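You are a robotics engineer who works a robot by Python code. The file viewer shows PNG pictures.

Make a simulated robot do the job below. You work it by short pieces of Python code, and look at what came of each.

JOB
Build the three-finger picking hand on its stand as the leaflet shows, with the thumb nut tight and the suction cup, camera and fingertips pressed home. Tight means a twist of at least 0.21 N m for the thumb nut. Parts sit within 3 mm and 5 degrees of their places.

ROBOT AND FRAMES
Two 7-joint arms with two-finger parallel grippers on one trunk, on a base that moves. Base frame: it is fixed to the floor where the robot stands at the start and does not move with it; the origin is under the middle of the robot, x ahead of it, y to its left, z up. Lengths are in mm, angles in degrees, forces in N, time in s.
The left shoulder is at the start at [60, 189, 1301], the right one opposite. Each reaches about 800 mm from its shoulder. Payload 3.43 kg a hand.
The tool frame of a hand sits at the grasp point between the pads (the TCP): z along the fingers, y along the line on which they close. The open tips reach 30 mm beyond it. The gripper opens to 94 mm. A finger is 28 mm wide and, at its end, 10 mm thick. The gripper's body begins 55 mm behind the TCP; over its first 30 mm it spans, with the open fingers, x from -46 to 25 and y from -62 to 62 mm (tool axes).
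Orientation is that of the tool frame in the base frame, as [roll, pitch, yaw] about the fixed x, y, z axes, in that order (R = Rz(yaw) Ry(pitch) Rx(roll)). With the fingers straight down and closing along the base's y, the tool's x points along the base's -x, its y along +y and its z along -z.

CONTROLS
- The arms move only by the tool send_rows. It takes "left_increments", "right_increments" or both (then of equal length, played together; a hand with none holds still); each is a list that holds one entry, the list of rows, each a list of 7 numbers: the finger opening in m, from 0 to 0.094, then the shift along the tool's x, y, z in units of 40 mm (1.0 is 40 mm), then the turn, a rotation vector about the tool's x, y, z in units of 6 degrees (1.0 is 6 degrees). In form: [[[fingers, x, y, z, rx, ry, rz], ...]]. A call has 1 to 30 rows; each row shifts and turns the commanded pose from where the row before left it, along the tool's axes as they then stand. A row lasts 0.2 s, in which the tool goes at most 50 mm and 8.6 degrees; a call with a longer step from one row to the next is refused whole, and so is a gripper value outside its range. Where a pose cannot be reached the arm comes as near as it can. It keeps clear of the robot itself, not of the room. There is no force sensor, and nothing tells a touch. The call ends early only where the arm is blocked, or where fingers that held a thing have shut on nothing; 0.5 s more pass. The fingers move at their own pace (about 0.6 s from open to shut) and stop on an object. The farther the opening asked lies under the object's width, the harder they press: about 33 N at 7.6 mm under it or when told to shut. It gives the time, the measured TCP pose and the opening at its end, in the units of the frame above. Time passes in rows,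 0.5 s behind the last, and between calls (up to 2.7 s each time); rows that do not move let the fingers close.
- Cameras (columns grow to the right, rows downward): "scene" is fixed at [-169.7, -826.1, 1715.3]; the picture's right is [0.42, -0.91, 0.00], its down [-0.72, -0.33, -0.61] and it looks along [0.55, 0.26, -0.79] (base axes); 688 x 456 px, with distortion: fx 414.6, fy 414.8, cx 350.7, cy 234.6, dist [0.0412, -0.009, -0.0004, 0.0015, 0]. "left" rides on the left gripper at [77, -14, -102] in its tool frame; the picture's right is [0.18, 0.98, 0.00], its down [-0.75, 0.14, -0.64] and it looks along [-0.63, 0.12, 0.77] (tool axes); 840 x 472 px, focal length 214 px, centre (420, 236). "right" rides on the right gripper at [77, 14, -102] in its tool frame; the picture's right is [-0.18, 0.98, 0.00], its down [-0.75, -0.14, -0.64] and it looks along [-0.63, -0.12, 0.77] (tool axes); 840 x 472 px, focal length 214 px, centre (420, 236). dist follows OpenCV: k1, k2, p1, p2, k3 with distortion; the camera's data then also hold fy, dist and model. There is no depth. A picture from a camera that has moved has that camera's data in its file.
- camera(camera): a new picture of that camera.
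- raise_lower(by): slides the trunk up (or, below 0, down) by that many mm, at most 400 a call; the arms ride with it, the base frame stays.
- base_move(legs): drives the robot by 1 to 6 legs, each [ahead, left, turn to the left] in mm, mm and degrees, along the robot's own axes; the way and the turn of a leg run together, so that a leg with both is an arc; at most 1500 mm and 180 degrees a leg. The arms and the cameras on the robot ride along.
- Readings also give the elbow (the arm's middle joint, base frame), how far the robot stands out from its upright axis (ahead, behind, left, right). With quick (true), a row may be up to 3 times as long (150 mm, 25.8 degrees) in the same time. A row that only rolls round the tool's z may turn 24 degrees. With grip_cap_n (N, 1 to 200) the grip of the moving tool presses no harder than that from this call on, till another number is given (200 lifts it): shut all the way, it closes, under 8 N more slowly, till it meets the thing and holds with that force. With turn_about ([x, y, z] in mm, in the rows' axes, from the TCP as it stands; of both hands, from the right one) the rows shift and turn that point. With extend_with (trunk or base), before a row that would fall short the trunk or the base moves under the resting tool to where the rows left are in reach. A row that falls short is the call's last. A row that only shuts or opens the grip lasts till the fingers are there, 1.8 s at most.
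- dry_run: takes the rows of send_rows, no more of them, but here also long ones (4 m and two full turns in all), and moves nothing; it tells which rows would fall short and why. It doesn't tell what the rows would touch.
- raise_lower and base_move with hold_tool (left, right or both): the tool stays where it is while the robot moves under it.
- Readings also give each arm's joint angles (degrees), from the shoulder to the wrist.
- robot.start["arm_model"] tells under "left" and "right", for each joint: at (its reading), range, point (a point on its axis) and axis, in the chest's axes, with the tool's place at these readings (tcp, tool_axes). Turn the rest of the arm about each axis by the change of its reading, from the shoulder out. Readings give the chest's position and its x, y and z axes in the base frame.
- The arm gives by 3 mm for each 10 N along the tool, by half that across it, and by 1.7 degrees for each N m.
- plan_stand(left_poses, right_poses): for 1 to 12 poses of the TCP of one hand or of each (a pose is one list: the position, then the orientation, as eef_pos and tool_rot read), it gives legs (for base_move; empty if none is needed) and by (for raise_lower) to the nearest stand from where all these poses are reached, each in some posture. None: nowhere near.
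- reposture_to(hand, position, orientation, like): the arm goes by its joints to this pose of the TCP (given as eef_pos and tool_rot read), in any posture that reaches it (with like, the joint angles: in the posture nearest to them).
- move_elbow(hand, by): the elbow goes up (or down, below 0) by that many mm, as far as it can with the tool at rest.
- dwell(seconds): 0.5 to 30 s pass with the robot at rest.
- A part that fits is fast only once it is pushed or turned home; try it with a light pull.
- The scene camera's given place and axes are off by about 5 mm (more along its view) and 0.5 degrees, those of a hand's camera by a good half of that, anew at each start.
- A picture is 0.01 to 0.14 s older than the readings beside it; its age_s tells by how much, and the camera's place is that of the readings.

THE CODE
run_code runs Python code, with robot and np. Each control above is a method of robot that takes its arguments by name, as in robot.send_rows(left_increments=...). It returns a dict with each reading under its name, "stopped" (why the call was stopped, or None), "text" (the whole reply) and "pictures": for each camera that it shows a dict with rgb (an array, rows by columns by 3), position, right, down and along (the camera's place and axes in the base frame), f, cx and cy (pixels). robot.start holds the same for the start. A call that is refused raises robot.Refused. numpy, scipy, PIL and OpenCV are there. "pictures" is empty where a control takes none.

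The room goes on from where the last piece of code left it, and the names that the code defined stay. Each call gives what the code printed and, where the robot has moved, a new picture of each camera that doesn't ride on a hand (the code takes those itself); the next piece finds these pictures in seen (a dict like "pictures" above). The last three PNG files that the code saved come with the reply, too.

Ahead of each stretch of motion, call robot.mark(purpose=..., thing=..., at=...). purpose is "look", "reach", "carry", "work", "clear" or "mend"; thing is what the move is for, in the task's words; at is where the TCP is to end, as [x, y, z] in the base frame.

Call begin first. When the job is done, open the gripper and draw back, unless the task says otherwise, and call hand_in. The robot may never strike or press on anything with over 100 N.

Request:
begin()

```text
The code runs in /workdir/runs/start0.
t: 0.0
left_eef_pos: [344.4, -66.6, 1169.4]
left_tool_rot: [179.9, 0.1, -180.0]
left_gripper_width: 94.1
left_joint angles: [-41.8, 24.7, 7.3, 108.1, 0.0, 39.8, 41.8]
left_elbow: [194.2, 68.3, 1561.2]
right_eef_pos: [67.8, -547.1, 1115.7]
right_tool_rot: [179.8, 0.0, 180.0]
right_gripper_width: 94.0
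right_joint angles: [88.8, 18.7, 27.0, 103.7, 0.0, 30.6, -88.8]
right_elbow: [62.2, -376.0, 1538.3]
trunk travel left (down, up): [-873.0, 117.0]
robot x, y, heading: [-3.7, 1.7, 0.3]
stands out: [398.0, 230.0, 279.0, 609.0]
chest position: [0.1, -2.9, 1300.2]
chest axes: [[1.0, 0.0, -0.0003], [0.0, 1.0, 0.0018], [0.0003, -0.0018, 1.0]]
at 0 s; pictures: scene
```

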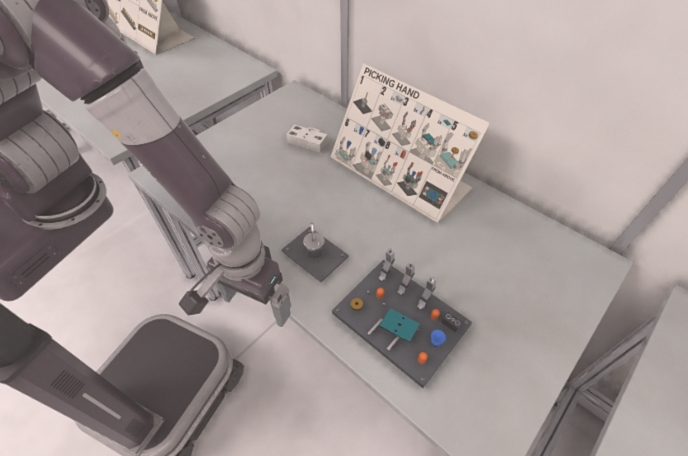

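```python
from PIL import Image
import cv2, json
print(robot.start.keys())
print(robot.start['text'])
print(robot.start['arm_model'])
P={}
for c in ['scene','left','right']:
    r=robot.camera(camera=c)
    p=r['pictures'][c]; P[c]=p
    print(c,{k:v for k,v in p.items() if k!='rgb'})
    Image.fromarray(p['rgb']).save(f'{c}0.png')
im=Image.fromarray(P['scene']['rgb'])
im.resize((688*3,456*3),Image.LANCZOS).save('scene0.png')
```

```text
dict_keys(['stopped', 'text', 't', 'left_eef_pos', 'left_tool_rot', 'left_gripper_width', 'left_joint angles', 'left_elbow', 'right_eef_pos', 'right_tool_rot', 'right_gripper_width', 'right_joint angles', 'right_elbow', 'trunk travel left (down, up)', 'robot x, y, heading', 'stands out', 'chest position', 'chest axes', 'pictures', 'arm_model'])
t: 0.0
left_eef_pos: [344.4, -66.6, 1169.4]
left_tool_rot: [179.9, 0.1, -180.0]
left_gripper_width: 94.1
left_joint angles: [-41.8, 24.7, 7.3, 108.1, 0.0, 39.8, 41.8]
left_elbow: [194.2, 68.3, 1561.2]
right_eef_pos: [67.8, -547.1, 1115.7]
right_tool_rot: [179.8, 0.0, 180.0]
right_gripper_width: 94.0
right_joint angles: [88.8, 18.7, 27.0, 103.7, 0.0, 30.6, -88.8]
right_elbow: [62.2, -376.0, 1538.3]
trunk travel left (down, up): [-873.0, 117.0]
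robot x, y, heading: [-3.7, 1.7, 0.3]
stands out: [398.0, 230.0, 279.0, 609.0]
chest position: [0.1, -2.9, 1300.2]
chest axes: [[1.0, 0.0, -0.0003], [0.0, 1.0, 0.0018], [0.0003, -0.0018, 1.0]]
{'left': {'at': [-41.82, 24.73, 7.3, 108.13, 0.05, 39.8, 41.78], 'range': [[-129.0, 129.0], [-18.0, 155.0], [-26.0, 95.0], [2.0, 147.0], [-164.0, 164.0], [-115.0, 55.0], [-172.0, 172.0]], 'point': [[59.6, 191.0, -99.9], [59.6, 191.2, 0.1], [109.0, 147.1, 144.4], [193.6, 71.6, 260.7], [254.8, 16.8, 216.6], [342.7, -62.0, 75.5], [342.7, -62.2, 5.5]], 'axis': [[-0.0003, 0.0018, 1.0], [0.6668, 0.7452, -0.0011], [0.6668, 0.7452, -0.0011], [0.6668, 0.7452, -0.0011], [-0.4776, 0.4285, 0.767], [0.6663, 0.7456, -0.0016], [-0.0004, 0.0025, 1.0]], 'slides': [False, False, False, False, False, False, False], 'tcp': [342.7, -62.6, -129.5], 'tool_axes': [[-1.0, 0.0, -0.0004], [0.0, 1.0, -0.0025], [0.0004, -0.0025, -1.0]]}, 'right': {'at': [88.8, 18.65, 26.97, 103.71, -0.01, 30.63, -88.8], 'range': [[-129.0, 129.0], [-18.0, 155.0], [-26.0, 95.0], [2.0, 147.0], [-164.0, 164.0], [-115.0, 55.0], [-172.0, 172.0]], 'point': [[59.6, -186.7, -99.2], [59.6, -186.5, 0.8], [60.6, -237.0, 151.3], [63.4, -374.5, 237.8], [65.0, -448.6, 181.2], [67.0, -542.7, 23.1], [67.0, -542.9, -46.9]], 'axis': [[0.0003, -0.0018, -1.0], [0.9998, 0.0209, 0.0003], [0.9998, 0.0209, 0.0003], [0.9998, 0.0209, 0.0003], [0.0109, -0.5116, -0.8592], [0.9998, 0.021, 0.0002], [0.0003, -0.0026, -1.0]], 'slides': [False, False, False, False, False, False, False], 'tcp': [67.0, -543.2, -181.9], 'tool_axes': [[-1.0, -0.0001, -0.0003], [-0.0001, 1.0, -0.0026], [0.0003, -0.0026, -1.0]]}}
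scene {'position': array([-169.7, -826.1, 1715.3]), 'right': array([ 0.4198, -0.9076,  0.    ]), 'down': array([-0.7193, -0.3327, -0.6099]), 'along': array([ 0.5535,  0.256 , -0.7925]), 'f': 414.6, 'cx': 350.7, 'cy': 234.6, 'fy': 414.8, 'dist': array([ 0.0412, -0.009 , -0.0004,  0.0015,  0.    ]), 'model': 'radial', 'age_s': 0.046}
left {'position': array([ 265.3,  -82.3, 1272.9]), 'right': array([-1.827e-01,  9.832e-01, -1.000e-04]), 'down': array([0.7534, 0.1401, 0.6425]), 'along': array([ 0.6317,  0.1173, -0.7663]), 'f': 214.0, 'cx': 420.0, 'cy': 236.0, 'age_s': 0.026}
right {'position': array([ -10. , -533.6, 1217.5]), 'right': array([0.1839, 0.9829, 0.0015]), 'down': array([ 0.7541, -0.142 ,  0.6412]), 'along': array([ 0.6305, -0.1167, -0.7674]), 'f': 214.0, 'cx': 420.0, 'cy': 236.0, 'age_s': 0.041}
at 0 s; pictures: left0.png, right0.png
```

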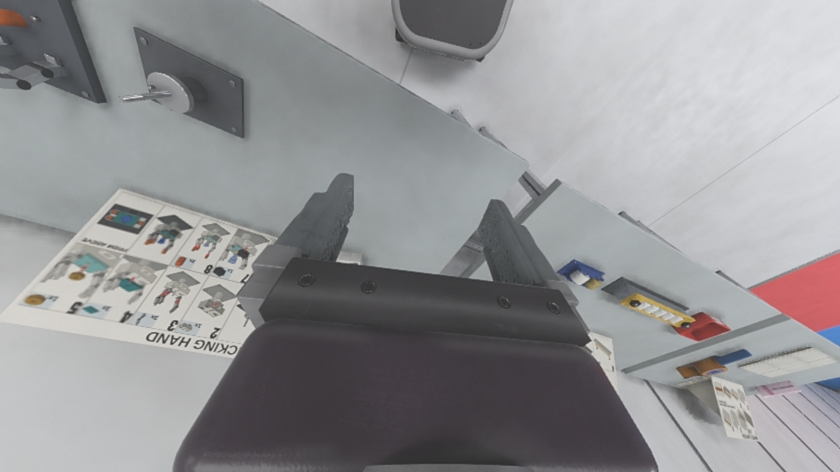

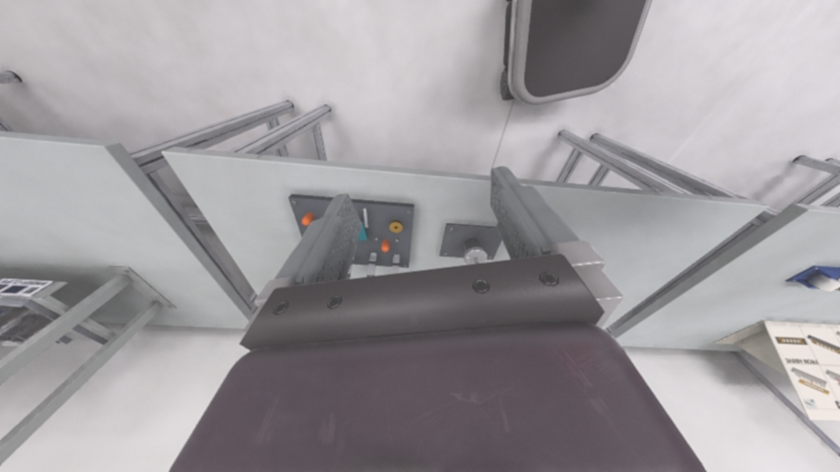

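View /workdir/runs/start0/scene0.png

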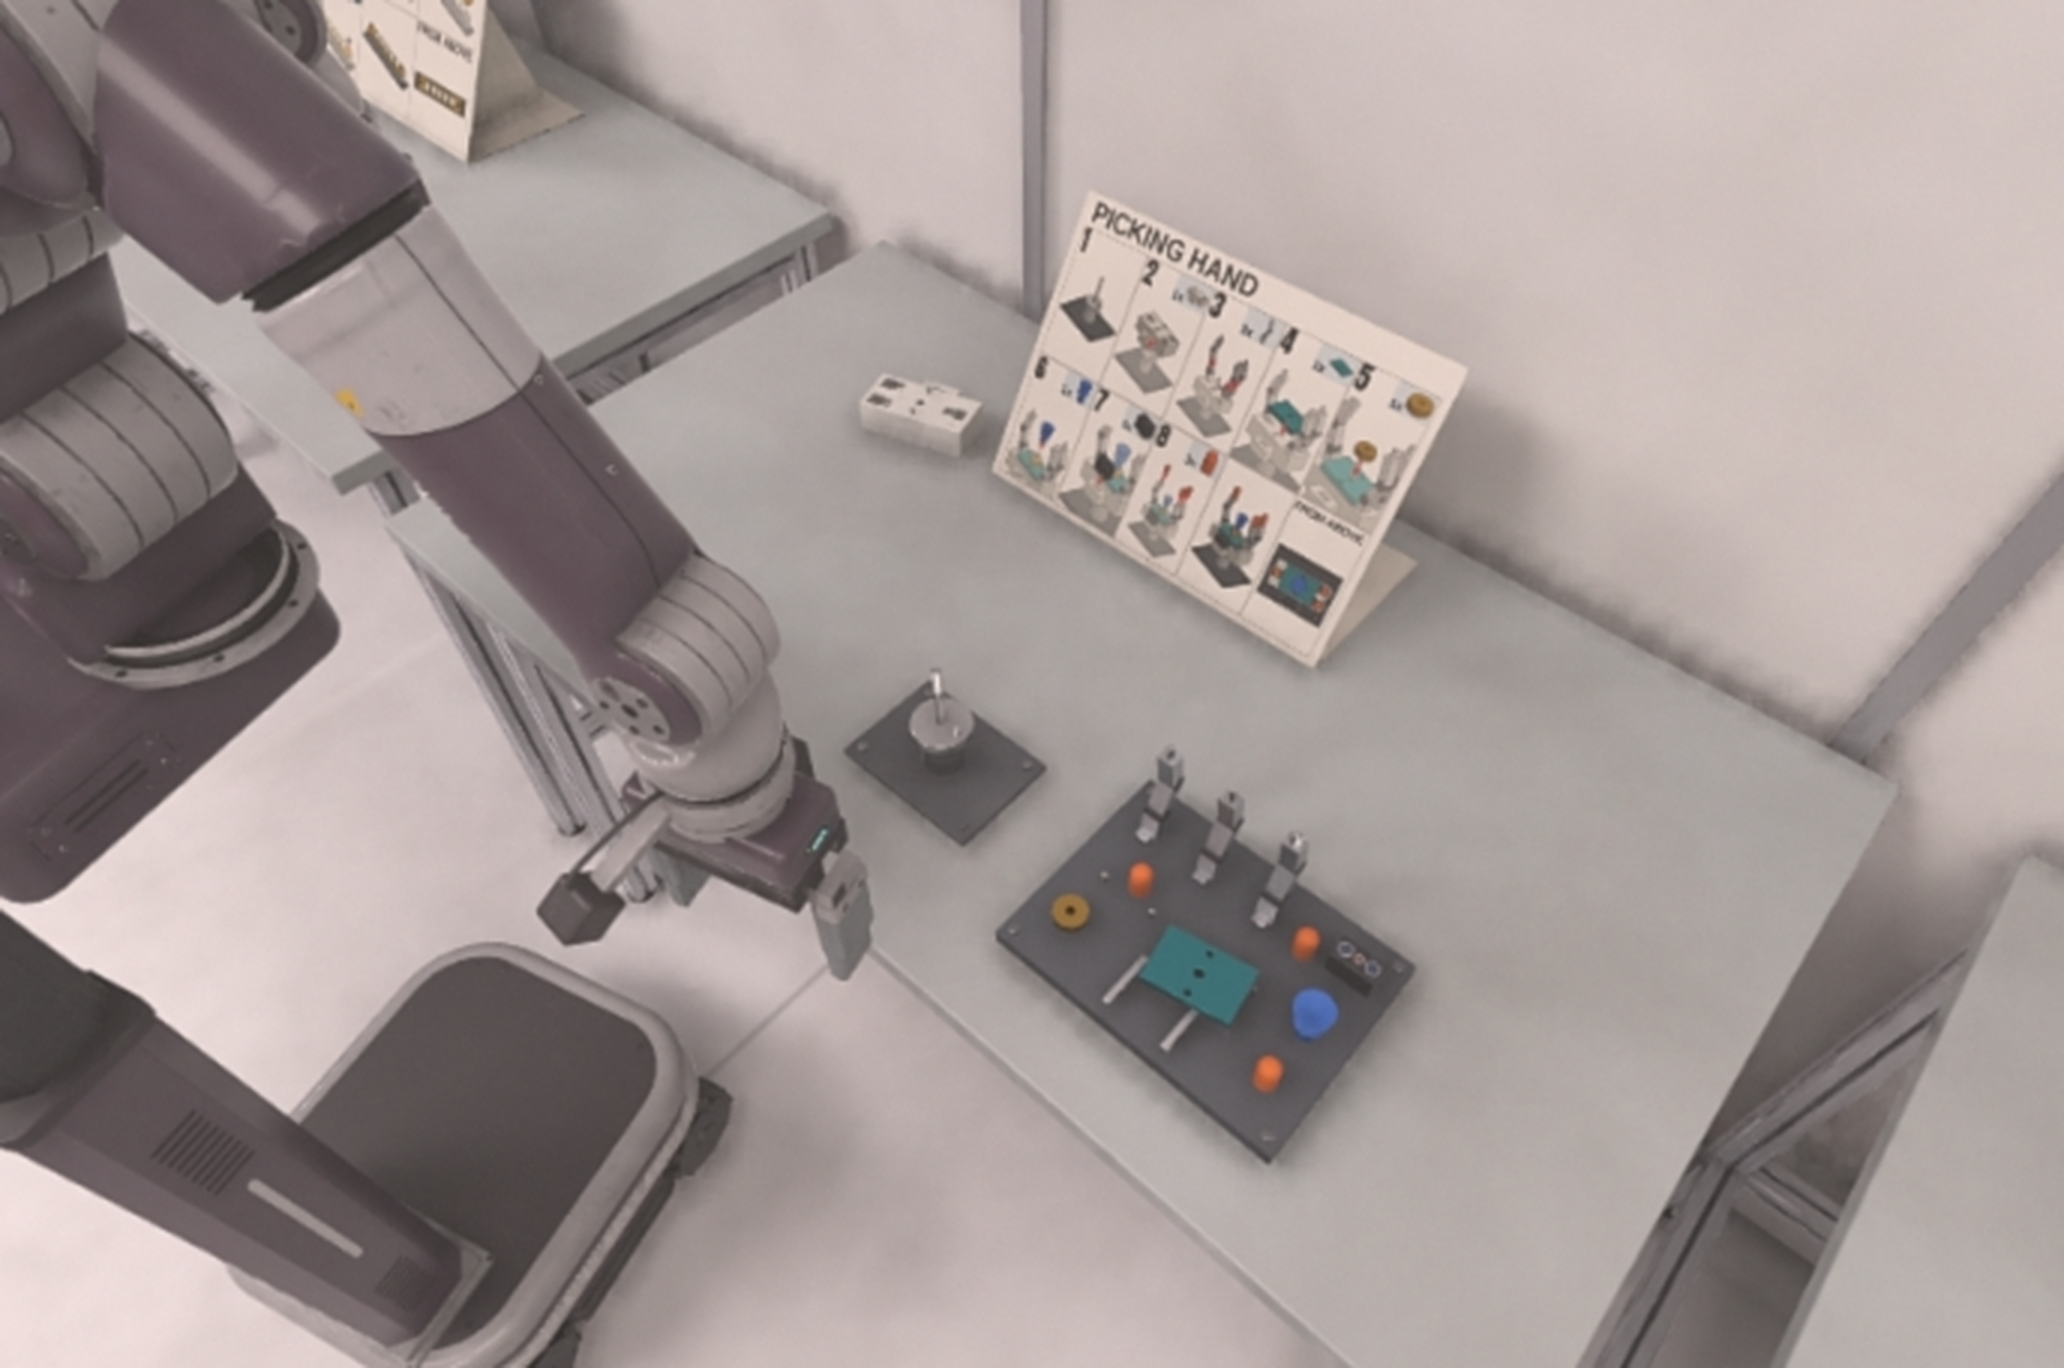

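```python
def crop(p,x0,y0,x1,y1,s,name,rot=False):
    a=p['rgb'] if isinstance(p,dict) else p
    im=Image.fromarray(np.clip(a,0,255).astype(np.uint8)).crop((x0,y0,x1,y1)).resize((int((x1-x0)*s),int((y1-y0)*s)),Image.BICUBIC)
    if rot: im=im.rotate(180)
    im.save(name)
def avg(c,n=6):
    ps=[robot.camera(camera=c)['pictures'][c] for i in range(n)]
    p=dict(ps[-1]); A=np.array([q['rgb'].astype(float) for q in ps])
    p['rgb']=A.mean(0); p['sd']=A.std(0).mean()
    return p
S0=avg('scene',8); L0=avg('left',8); R0=avg('right',8)
print(S0['sd'],L0['sd'],R0['sd'])
def rect(p,pts,w,h,name):
    M=cv2.getPerspectiveTransform(np.float32(pts),np.float32([[0,0],[w,0],[w,h],[0,h]]))
    o=cv2.warpPerspective(p['rgb'].astype(np.float32),M,(w,h),flags=cv2.INTER_CUBIC)
    Image.fromarray(np.clip(o,0,255).astype(np.uint8)).save(name)
rect(S0,[[1091/3,190/3],[1468/3,368/3],[1314/3,666/3],[992/3,468/3]],1500,1050,'a.png')
crop(L0,0,180,300,370,6,'b.png',True)
crop(S0,270,210,480,395,7,'c.png')
print(robot.camera(camera='scene')['t'])
```

```text
0.6909093009310727 2.978845458797825 5.577055765604809
Traceback (most recent call last):
  File "code2", line 21, in <module>
    print(robot.camera(camera='scene')['t'])
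          ~~~~~~~~~~~~~~~~~~~~~~~~~~~~^^^^^
KeyError: 't'
at 0 s; pictures: a.png, b.png, c.png
```

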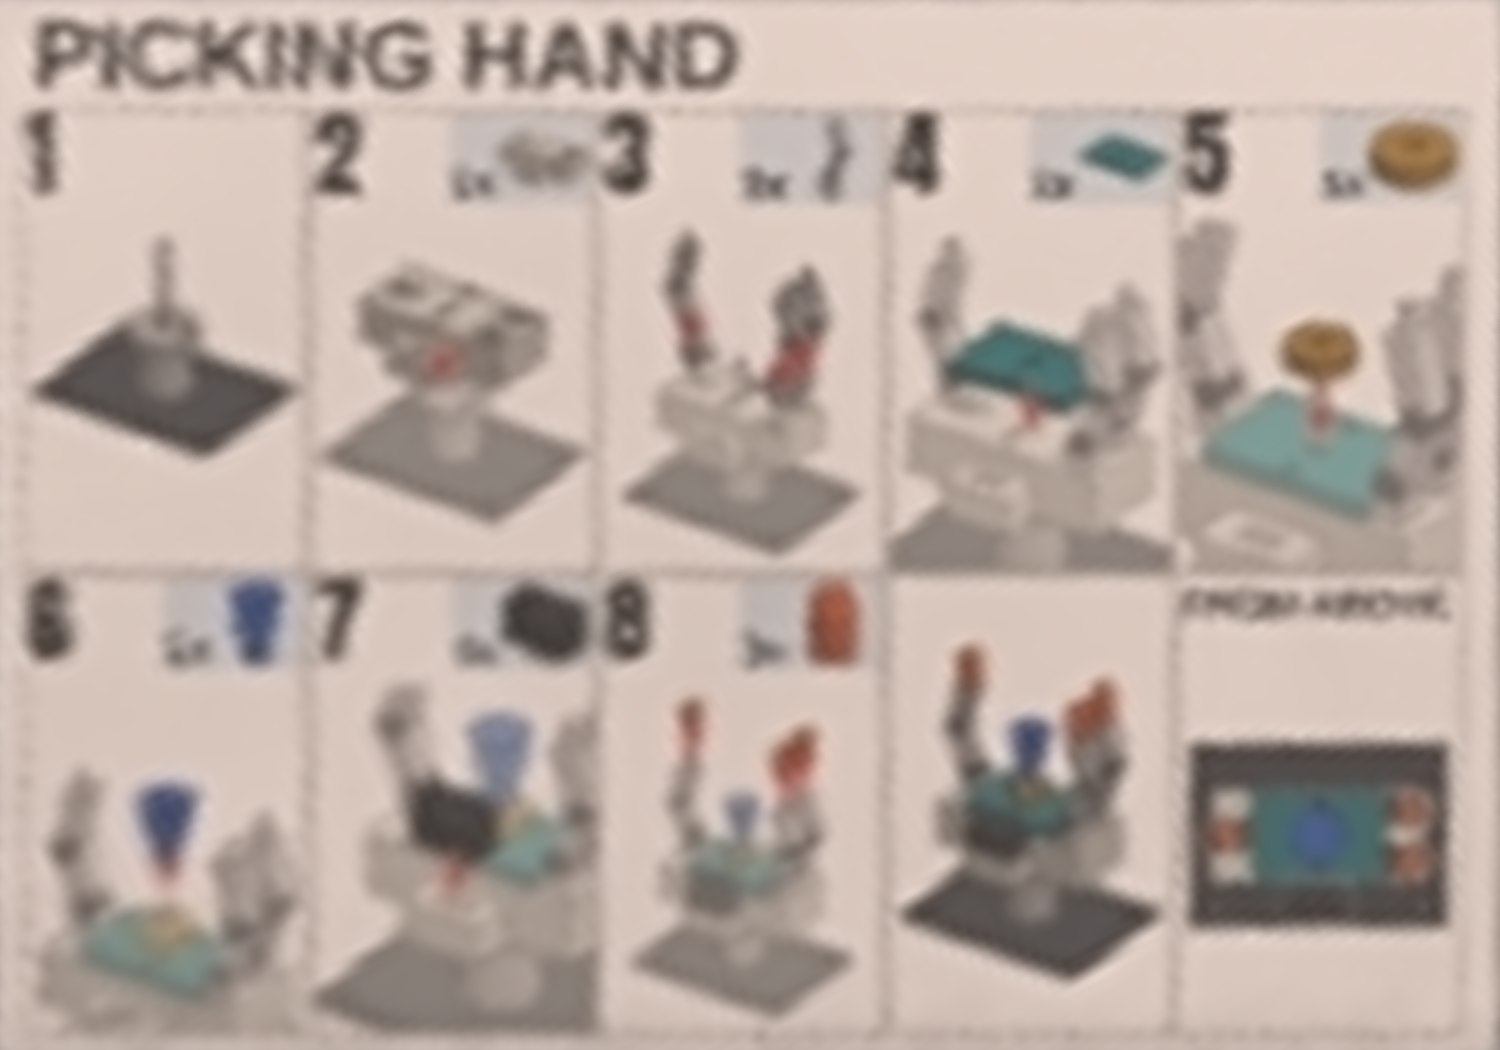

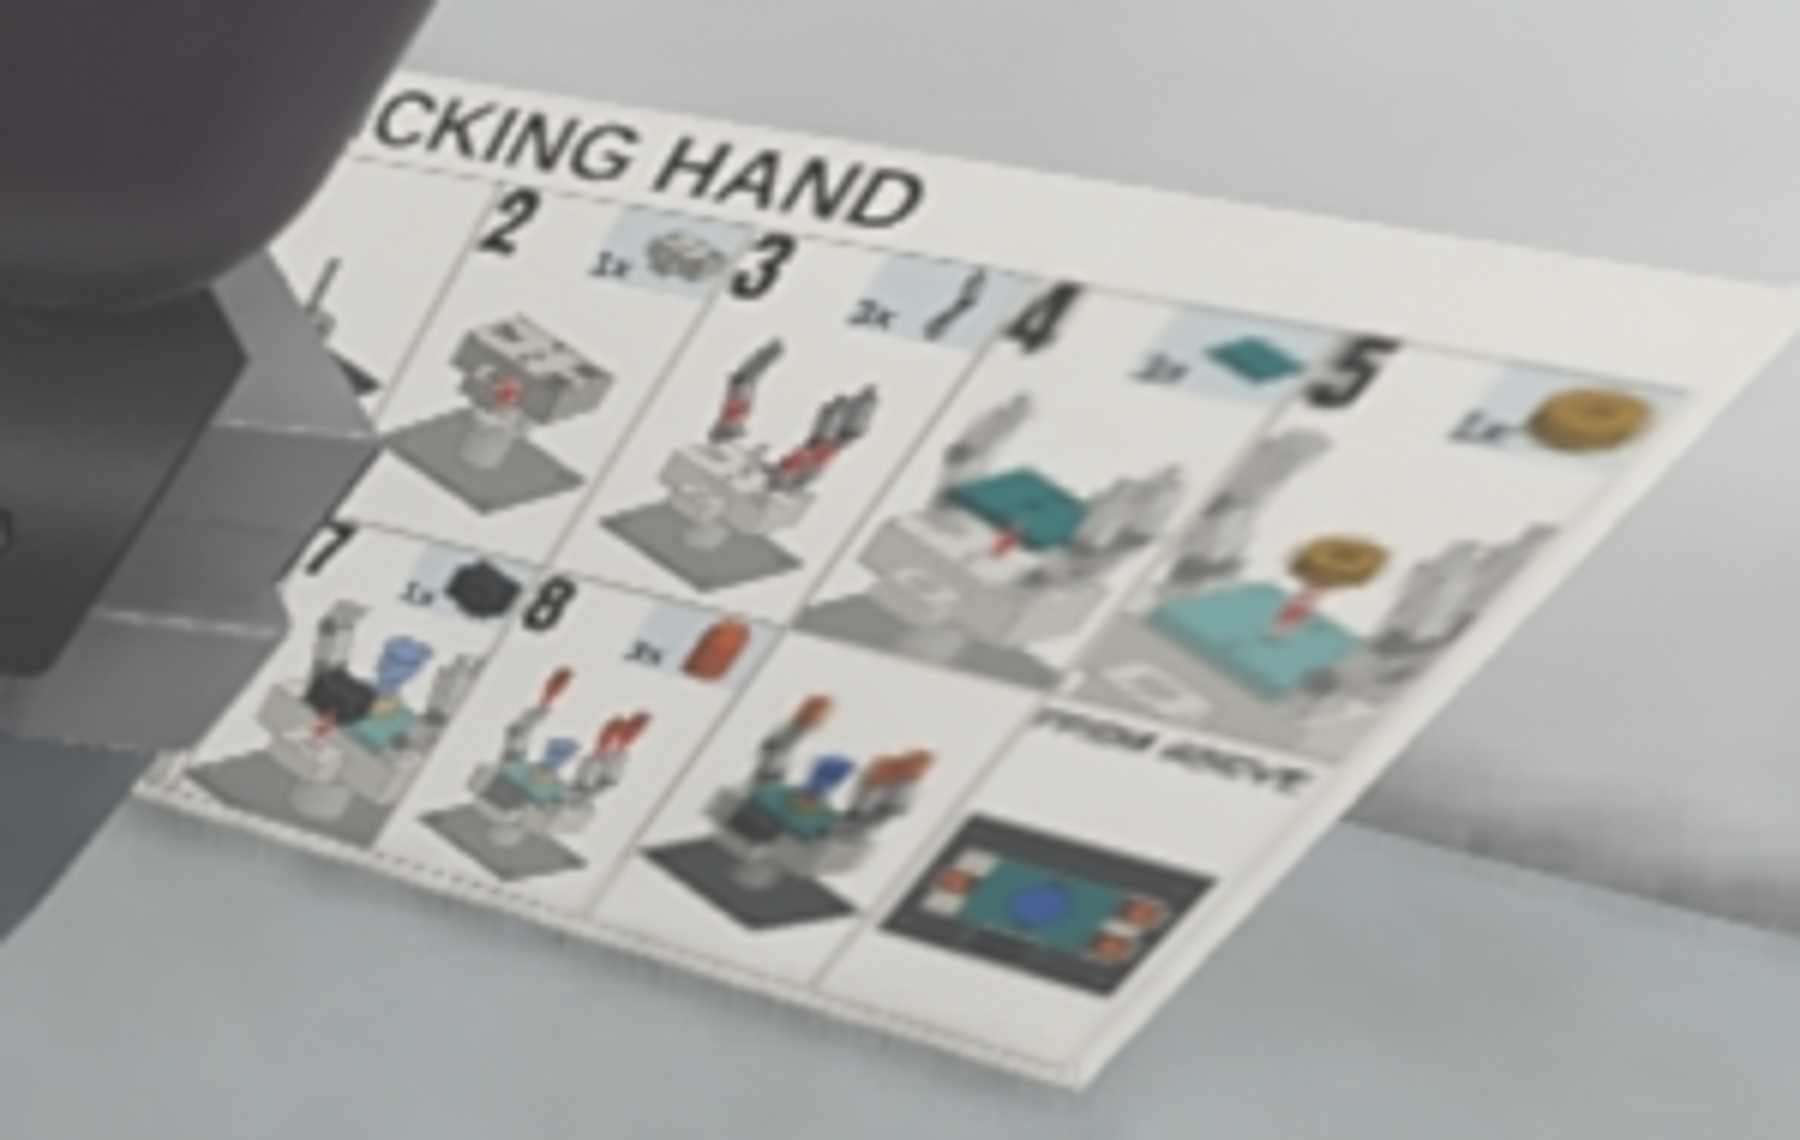

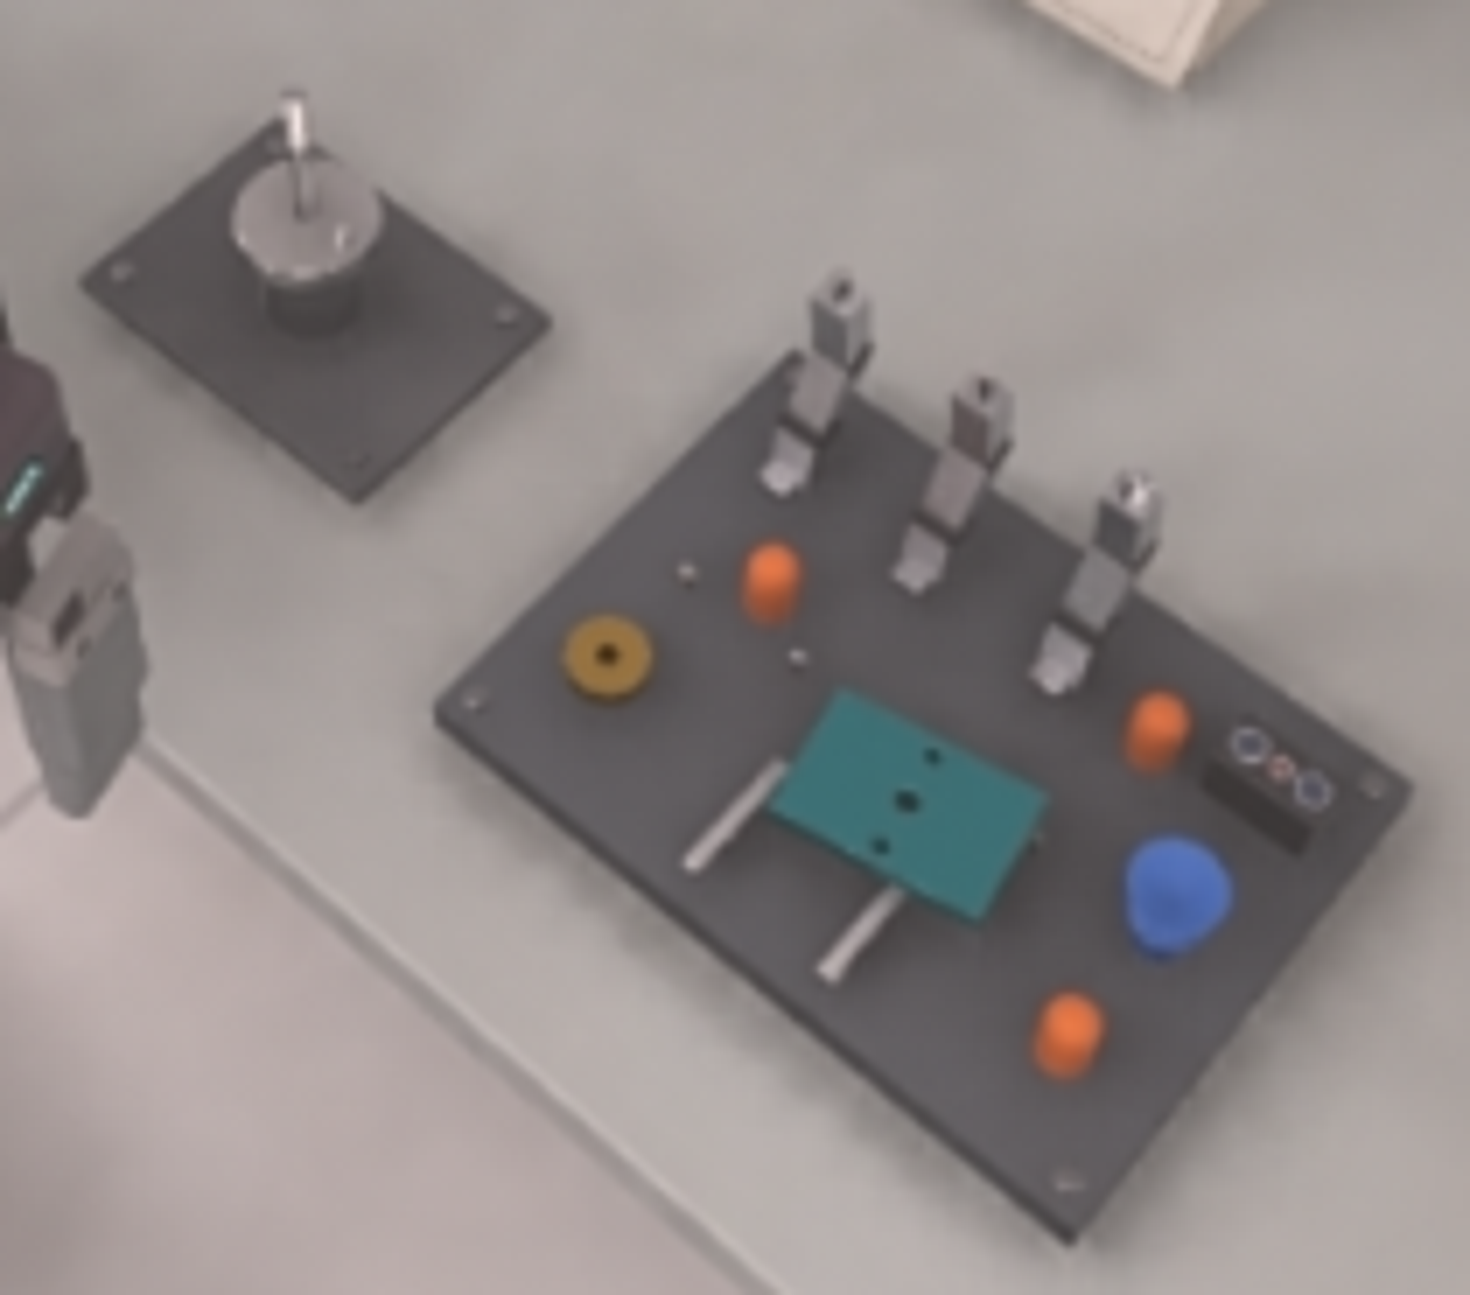

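```python
from PIL import ImageDraw
from scipy.spatial.transform import Rotation as Rot
def gcrop(p,x0,y0,x1,y1,s,name,step=10,gain=None,pts=None,lines=None,gamma=None):
    a=p['rgb'] if isinstance(p,dict) else p
    a=a.astype(np.float32)
    M=np.array([[s,0,-(x0)*s],[0,s,-(y0)*s]],float) # output pixel = (u-x0)*s ; u = pixel index
    o=cv2.warpAffine(a,M,(int((x1-x0)*s),int((y1-y0)*s)),flags=cv2.INTER_CUBIC)
    if gain=='auto':
        lo,hi=np.percentile(o,[0.3,99.8]); o=(o-lo)/(hi-lo)*255
    elif gain is not None: o=(o-gain[0])/(gain[1]-gain[0])*255
    o=np.clip(o,0,255)
    if gamma: o=255*(o/255)**gamma
    im=Image.fromarray(o.astype(np.uint8)); d=ImageDraw.Draw(im)
    if step:
        for u in range(int(np.ceil(x0/step))*step,int(x1),step):
            d.line([((u-x0)*s,0),((u-x0)*s,8)],fill=(255,255,0)); d.text(((u-x0)*s+2,8),str(u),fill=(255,255,0))
        for v in range(int(np.ceil(y0/step))*step,int(y1),step):
            d.line([(0,(v-y0)*s),(8,(v-y0)*s)],fill=(255,255,0)); d.text((10,(v-y0)*s-5),str(v),fill=(255,255,0))
    if pts is not None:
        for q in pts:
            u,v=proj(p,q); X,Y=(u-x0)*s,(v-y0)*s
            d.line([(X-5,Y),(X+5,Y)],fill=(255,0,0)); d.line([(X,Y-5),(X,Y+5)],fill=(255,0,0))
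    if lines is not None:
        for L in lines:
            uv=proj(p,np.array(L)); d.line([((u-x0)*s,(v-y0)*s) for u,v in uv],fill=(255,0,0),width=1)
    if name: im.save(name)
    return im
def proj(p,X):
    X=np.asarray(X,float); d=X-p['position']
    z=d@p['along']; x=d@p['right']/z; y=d@p['down']/z
    if 'dist' in p:
        k1,k2,p1,p2,k3=p['dist']; r2=x*x+y*y; k=1+k1*r2+k2*r2*r2+k3*r2**3
        x,y=x*k+2*p1*x*y+p2*(r2+2*x*x), y*k+p1*(r2+2*y*y)+2*p2*x*y
    return np.stack([p['cx']+p['f']*x+OFF,p['cy']+p.get('fy',p['f'])*y+OFF],-1)
OFF=-0.5
def ray(p,u,v):
    u=u-OFF; v=v-OFF
    if 'dist' in p:
        K=np.array([[p['f'],0,p['cx']],[0,p['fy'],p['cy']],[0,0,1]])
        x,y=cv2.undistortPoints(np.array([[[u,v]]],float),K,p['dist'])[0,0]
    else: x=(u-p['cx'])/p['f']; y=(v-p['cy'])/p['f']
    d=p['along']+x*p['right']+y*p['down']; return d/np.linalg.norm(d)
def onz(p,u,v,z):
    d=ray(p,u,v); return p['position']+d*(z-p['position'][2])/d[2]
def tri(*obs):
    A=np.zeros((3,3)); b=np.zeros(3)
    for p,u,v in obs:
        d=ray(p,u,v); M=np.eye(3)-np.outer(d,d); A+=M; b+=M@p['position']
    X=np.linalg.solve(A,b)
    return X.round(1),[ (proj(p,X)-[u,v]).round(1).tolist() for p,u,v in obs]
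np.set_printoptions(precision=2,suppress=True,linewidth=160)
gcrop(L0,0,0,260,150,6,'a.png')
gcrop(R0,280,180,520,290,6,'b.png')
gcrop(S0,275,112,340,162,20,'c.png',gain='auto')
```

```text
at 0 s; pictures: a.png, b.png, c.png
```

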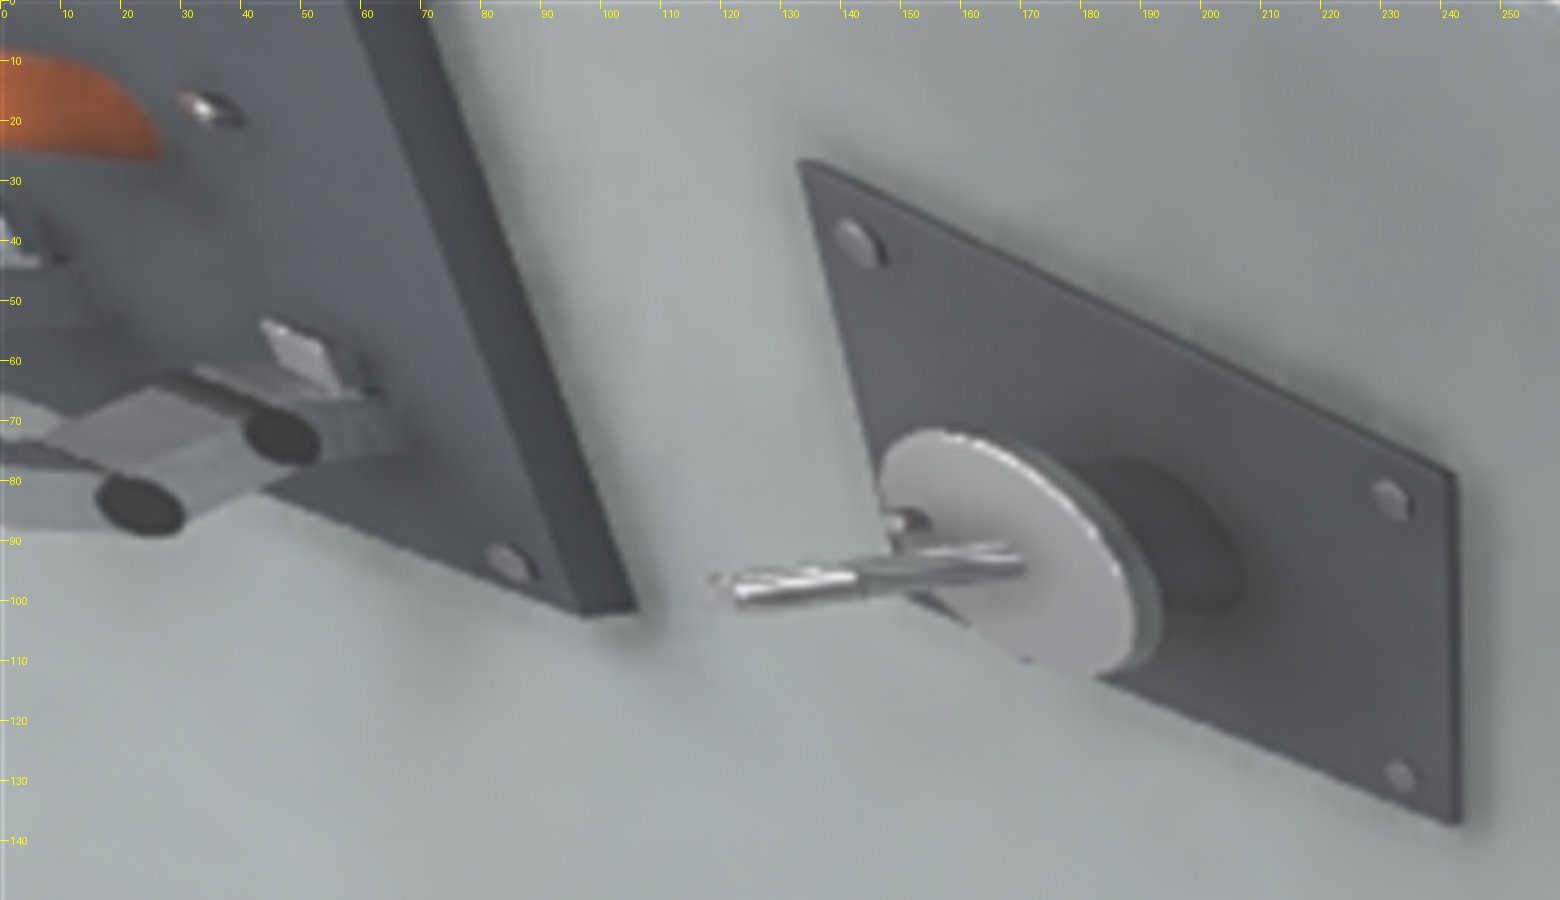

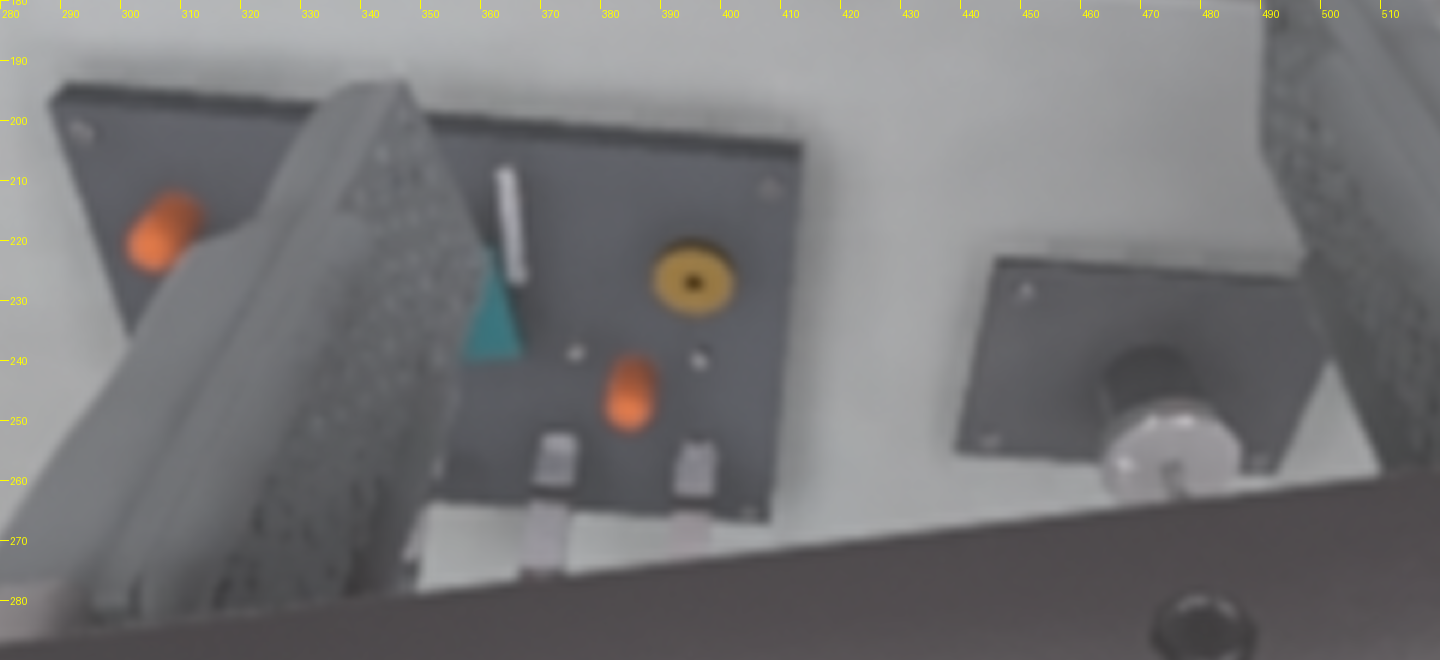

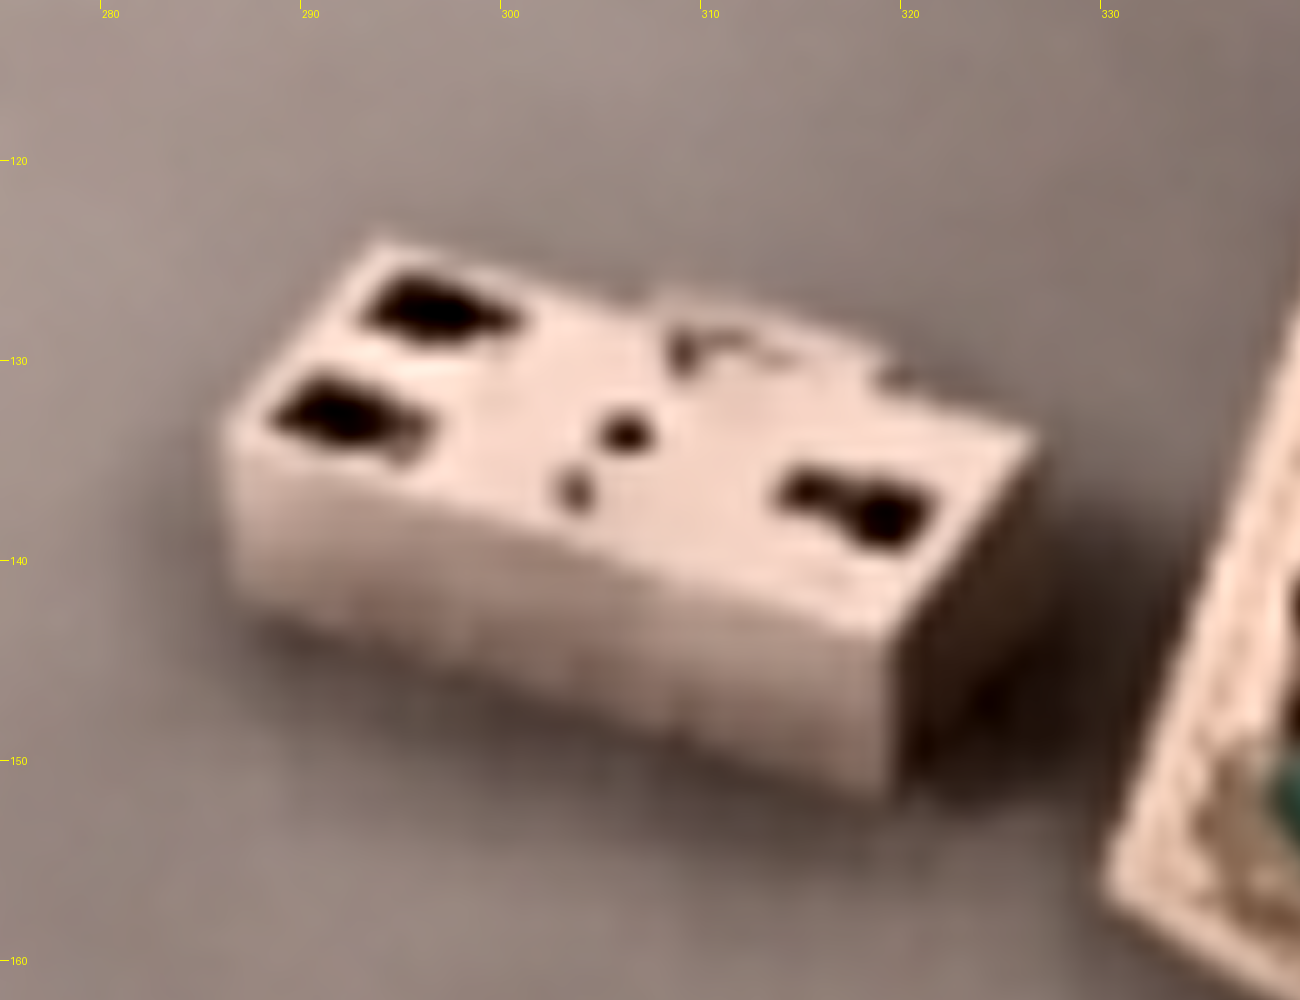

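```python
def sc(X,Y): return (S0,270+(X+.5)/7-.5,210+(Y+.5)/7-.5)
# stand screws
print('near right',tri(sc(357,459),(L0,142.5,40.3),(R0,451,228.5)))
print('near left',tri(sc(121,271),(L0,231.5,83)))
print('far left',tri(sc(277,143),(L0,233.3,129),(R0,490,257)))
print('far right',tri(sc(505,314),(R0,445,253.5)))
print('stud base',tri(sc(305,215),(L0,168,92.5),(R0,475.5,257.5)))
print('stud top',tri(sc(292,100),(L0,121,98)))
print('pin',tri(sc(343,238),(L0,151,87),(R0,467.5,257)))
print('tray far left screw',tri(sc(793,378),(L0,84.5,93.5),(R0,404.5,265.5)))
print('tray near left screw',tri(sc(476,700),(R0,408,211.5)))
print('tray near right screw',tri(sc(1069,1181),(R0,293.5,202)))
print('nut',tri(sc(607,654),(R0,395.5,227)))
```

```text
near right (array([ 320.4, -518.7,  806.7]), [[1.3, -2.5], [1.3, -5.2], [-0.8, 0.3]])
near left (array([ 355.7, -399.6,  808.8]), [[1.6, -1.9], [0.8, -4.0]])
far left (array([ 435.7, -422.9,  809.5]), [[0.9, -2.1], [1.0, -3.4], [-0.5, 0.1]])
far right (array([ 389.6, -541.7,  816.5]), [[-0.3, -0.9], [-0.7, -0.7]])
stud base (array([ 377.8, -470.2,  858.2]), [[1.1, -2.1], [1.0, -4.1], [-0.5, 0.1]])
stud top (array([ 376.9, -471.7,  927.2]), [[1.3, -2.2], [0.7, -4.7]])
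pin (array([ 372.8, -489.2,  860.2]), [[1.2, -2.0], [1.6, -4.9], [-0.4, 0.8]])
tray far left screw (array([ 416. , -654.1,  817.7]), [[1.9, -3.0], [0.2, -5.1], [0.2, -0.2]])
tray near left screw (array([ 235.8, -605.6,  827.9]), [[0.0, -1.1], [-0.6, -1.1]])
tray near right screw (array([ 170.2, -839.6,  821.9]), [[0.4, -1.7], [-0.7, -1.6]])
nut (array([ 265.7, -640.5,  836.6]), [[-0.0, -1.0], [-0.6, -0.9]])
at 0 s; pictures: none, as the robot has not moved
```

```python
zt=810
def s3(X,Y): return (S0,(X+.5)/3-.5,(Y+.5)/3-.5)
for n,q in dict(tabFL=(385,522),tabF2=(880,950),tabF3=(1345,1362),tabBL=(882,243),tabBR=(1895,790),leafL=(992,468),leafR=(1314,666),leafRb=(1417,567)).items():
    print(n,onz(*s3(*q),zt))
def pc(X,Y): return (S0,275+X/20,112+Y/20)
b1=onz(*pc(235,600),zt); b2=onz(*pc(888,800),zt); print('palm bottom',b1,b2,np.linalg.norm(b1-b2))
for h in (30,35,40):
    c=[onz(*pc(*q),zt+h) for q in [(220,430),(892,640),(1045,432),(378,235)]]
    print(h,np.array(c),np.linalg.norm(c[0]-c[1]),np.linalg.norm(c[1]-c[2]))
print('hole',onz(*pc(627,435),zt+36))
for n,q,z in [('t1',(435,708),822),('t2',(1072,1235),822),('t3',(1413,787),822),('t4',(795,347),822),('s1',(80,282),814),('s2',(356,500),814),('s3',(553,320),814),('s4',(278,120),814)]:
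    print(n,onz(*sc(*q),z))
import inspect
print([m for m in dir(robot) if not m.startswith('_')])
```

```text
tabFL [388.23 183.61 810.  ]
tabF2 [ 180.53 -513.61  810.  ]
tabF3 [  54.35 -931.08  810.  ]
tabBL [1042.51  -27.13  810.  ]
tabBR [  680.31 -1228.05   810.  ]
leafL [ 724.66 -341.91  810.  ]
leafR [ 605.86 -738.4   810.  ]
leafRb [ 771.13 -792.38  810.  ]
palm bottom [ 723.47 -181.27  810.  ] [ 725.42 -301.93  810.  ] 120.67065773447986
30 [[ 729.32 -179.31  840.  ]
 [ 729.64 -302.46  840.  ]
 [ 785.63 -301.57  840.  ]
 [ 784.   -177.9   840.  ]] 123.14797266026855 55.99306666442669
35 [[ 724.18 -183.    845.  ]
 [ 724.51 -305.45  845.  ]
 [ 780.17 -304.56  845.  ]
 [ 778.55 -181.6   845.  ]] 122.44451114615764 55.67321594659023
40 [[ 719.05 -186.7   850.  ]
 [ 719.37 -308.44  850.  ]
 [ 774.72 -307.56  850.  ]
 [ 773.1  -185.31  850.  ]] 121.74104963204674 55.35336522875377
hole [ 749.9  -244.08  846.  ]
t1 [ 227.17 -594.06  822.  ]
t2 [ 151.4  -845.93  822.  ]
t3 [ 338.41 -901.53  822.  ]
t4 [ 415.66 -649.59  822.  ]
s1 [ 334.34 -389.86  814.  ]
s2 [ 292.82 -529.41  814.  ]
s3 [ 393.98 -560.65  814.  ]
s4 [ 435.52 -420.8   814.  ]
['Refused', 'start']
at 0 s; pictures: none, as the robot has not moved
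```

```python
TH=-16.6
Fv=np.array([np.cos(np.radians(TH)),np.sin(np.radians(TH)),0]); Lv=np.array([-Fv[1],Fv[0],0]); Zv=np.array([0,0,1.])
def T2B(f,l,z): return f*Fv+l*Lv+z*Zv
def B2T(X): X=np.asarray(X); return np.stack([X@Fv,X@Lv,X@Zv],-1)
def down(az):
    a=np.radians(az); return np.array([[np.cos(a),np.sin(a),0],[np.sin(a),-np.cos(a),0],[0,0,-1.]]).T
def rpy2R(r): return Rot.from_euler('xyz',r,degrees=True).as_matrix()
def R2rpy(R): return Rot.from_matrix(R).as_euler('xyz',degrees=True)
LAST=robot.start
LOG=[]
def note(r):
    global LAST
    LAST={**LAST,**{k:v for k,v in r.items() if k!='pictures'}}; LOG.append(LAST)
    if r.get('stopped'): print('STOPPED:',r['stopped'])
    return r
def meas(h,r=None):
    r=r or LAST
    return np.array(r[h+'_eef_pos'],float),rpy2R(r[h+'_tool_rot'])
V={}
def snap(c,name,n=None):
    p=avg(c,n or {'scene':3,'left':8,'right':14}[c]); p['rgb']=p['rgb'].astype(np.float32); p['cam']=c; p['rd']=LAST; V[name]=p; return p
for n,p,c in (('S0',S0,'scene'),('L0',L0,'left'),('R0',R0,'right')):
    p['cam']=c; p['rd']=robot.start; V[n]=p
print(robot.camera(camera='left')['text'])
g=T2B(225,-215,0); print(g)
robot.mark(purpose='reach',thing='palm of the picking hand',at=[751,-244,852])
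r=note(robot.base_move(legs=[[float(g[0]),float(g[1]),TH]]))
print(r['text'])
L1=snap('left','L1'); R1=snap('right','R1'); S1=snap('scene','S1')
gcrop(L1,0,0,840,472,2,'a.png',step=50); gcrop(R1,0,0,840,472,2,'b.png',step=50)
```

```text
taken
[ 154.2  -270.32    0.  ]
t: 2.8
left_eef_pos: [420.6, -455.5, 1169.6]
left_tool_rot: [179.9, 0.0, 163.4]
left_gripper_width: 94.1
left_joint angles: [-41.8, 24.7, 7.3, 108.1, 0.0, 39.8, 41.8]
left_elbow: [318.3, -284.8, 1560.0]
right_eef_pos: [20.2, -838.7, 1117.4]
right_tool_rot: [179.9, -0.1, 163.4]
right_gripper_width: 94.0
right_joint angles: [88.8, 18.7, 26.9, 103.7, -0.1, 30.7, -88.8]
right_elbow: [63.0, -676.7, 1534.8]
trunk travel left (down, up): [-873.0, 117.0]
robot x, y, heading: [110.6, -293.8, -16.4]
stands out: [398.0, 264.0, 279.0, 609.0]
chest position: [111.6, -295.7, 1300.3]
chest axes: [[0.9584, -0.2854, -0.0003], [0.2854, 0.9584, 0.0018], [-0.0002, -0.0018, 1.0]]
at 3 s; pictures: scene, a.png, b.png
```

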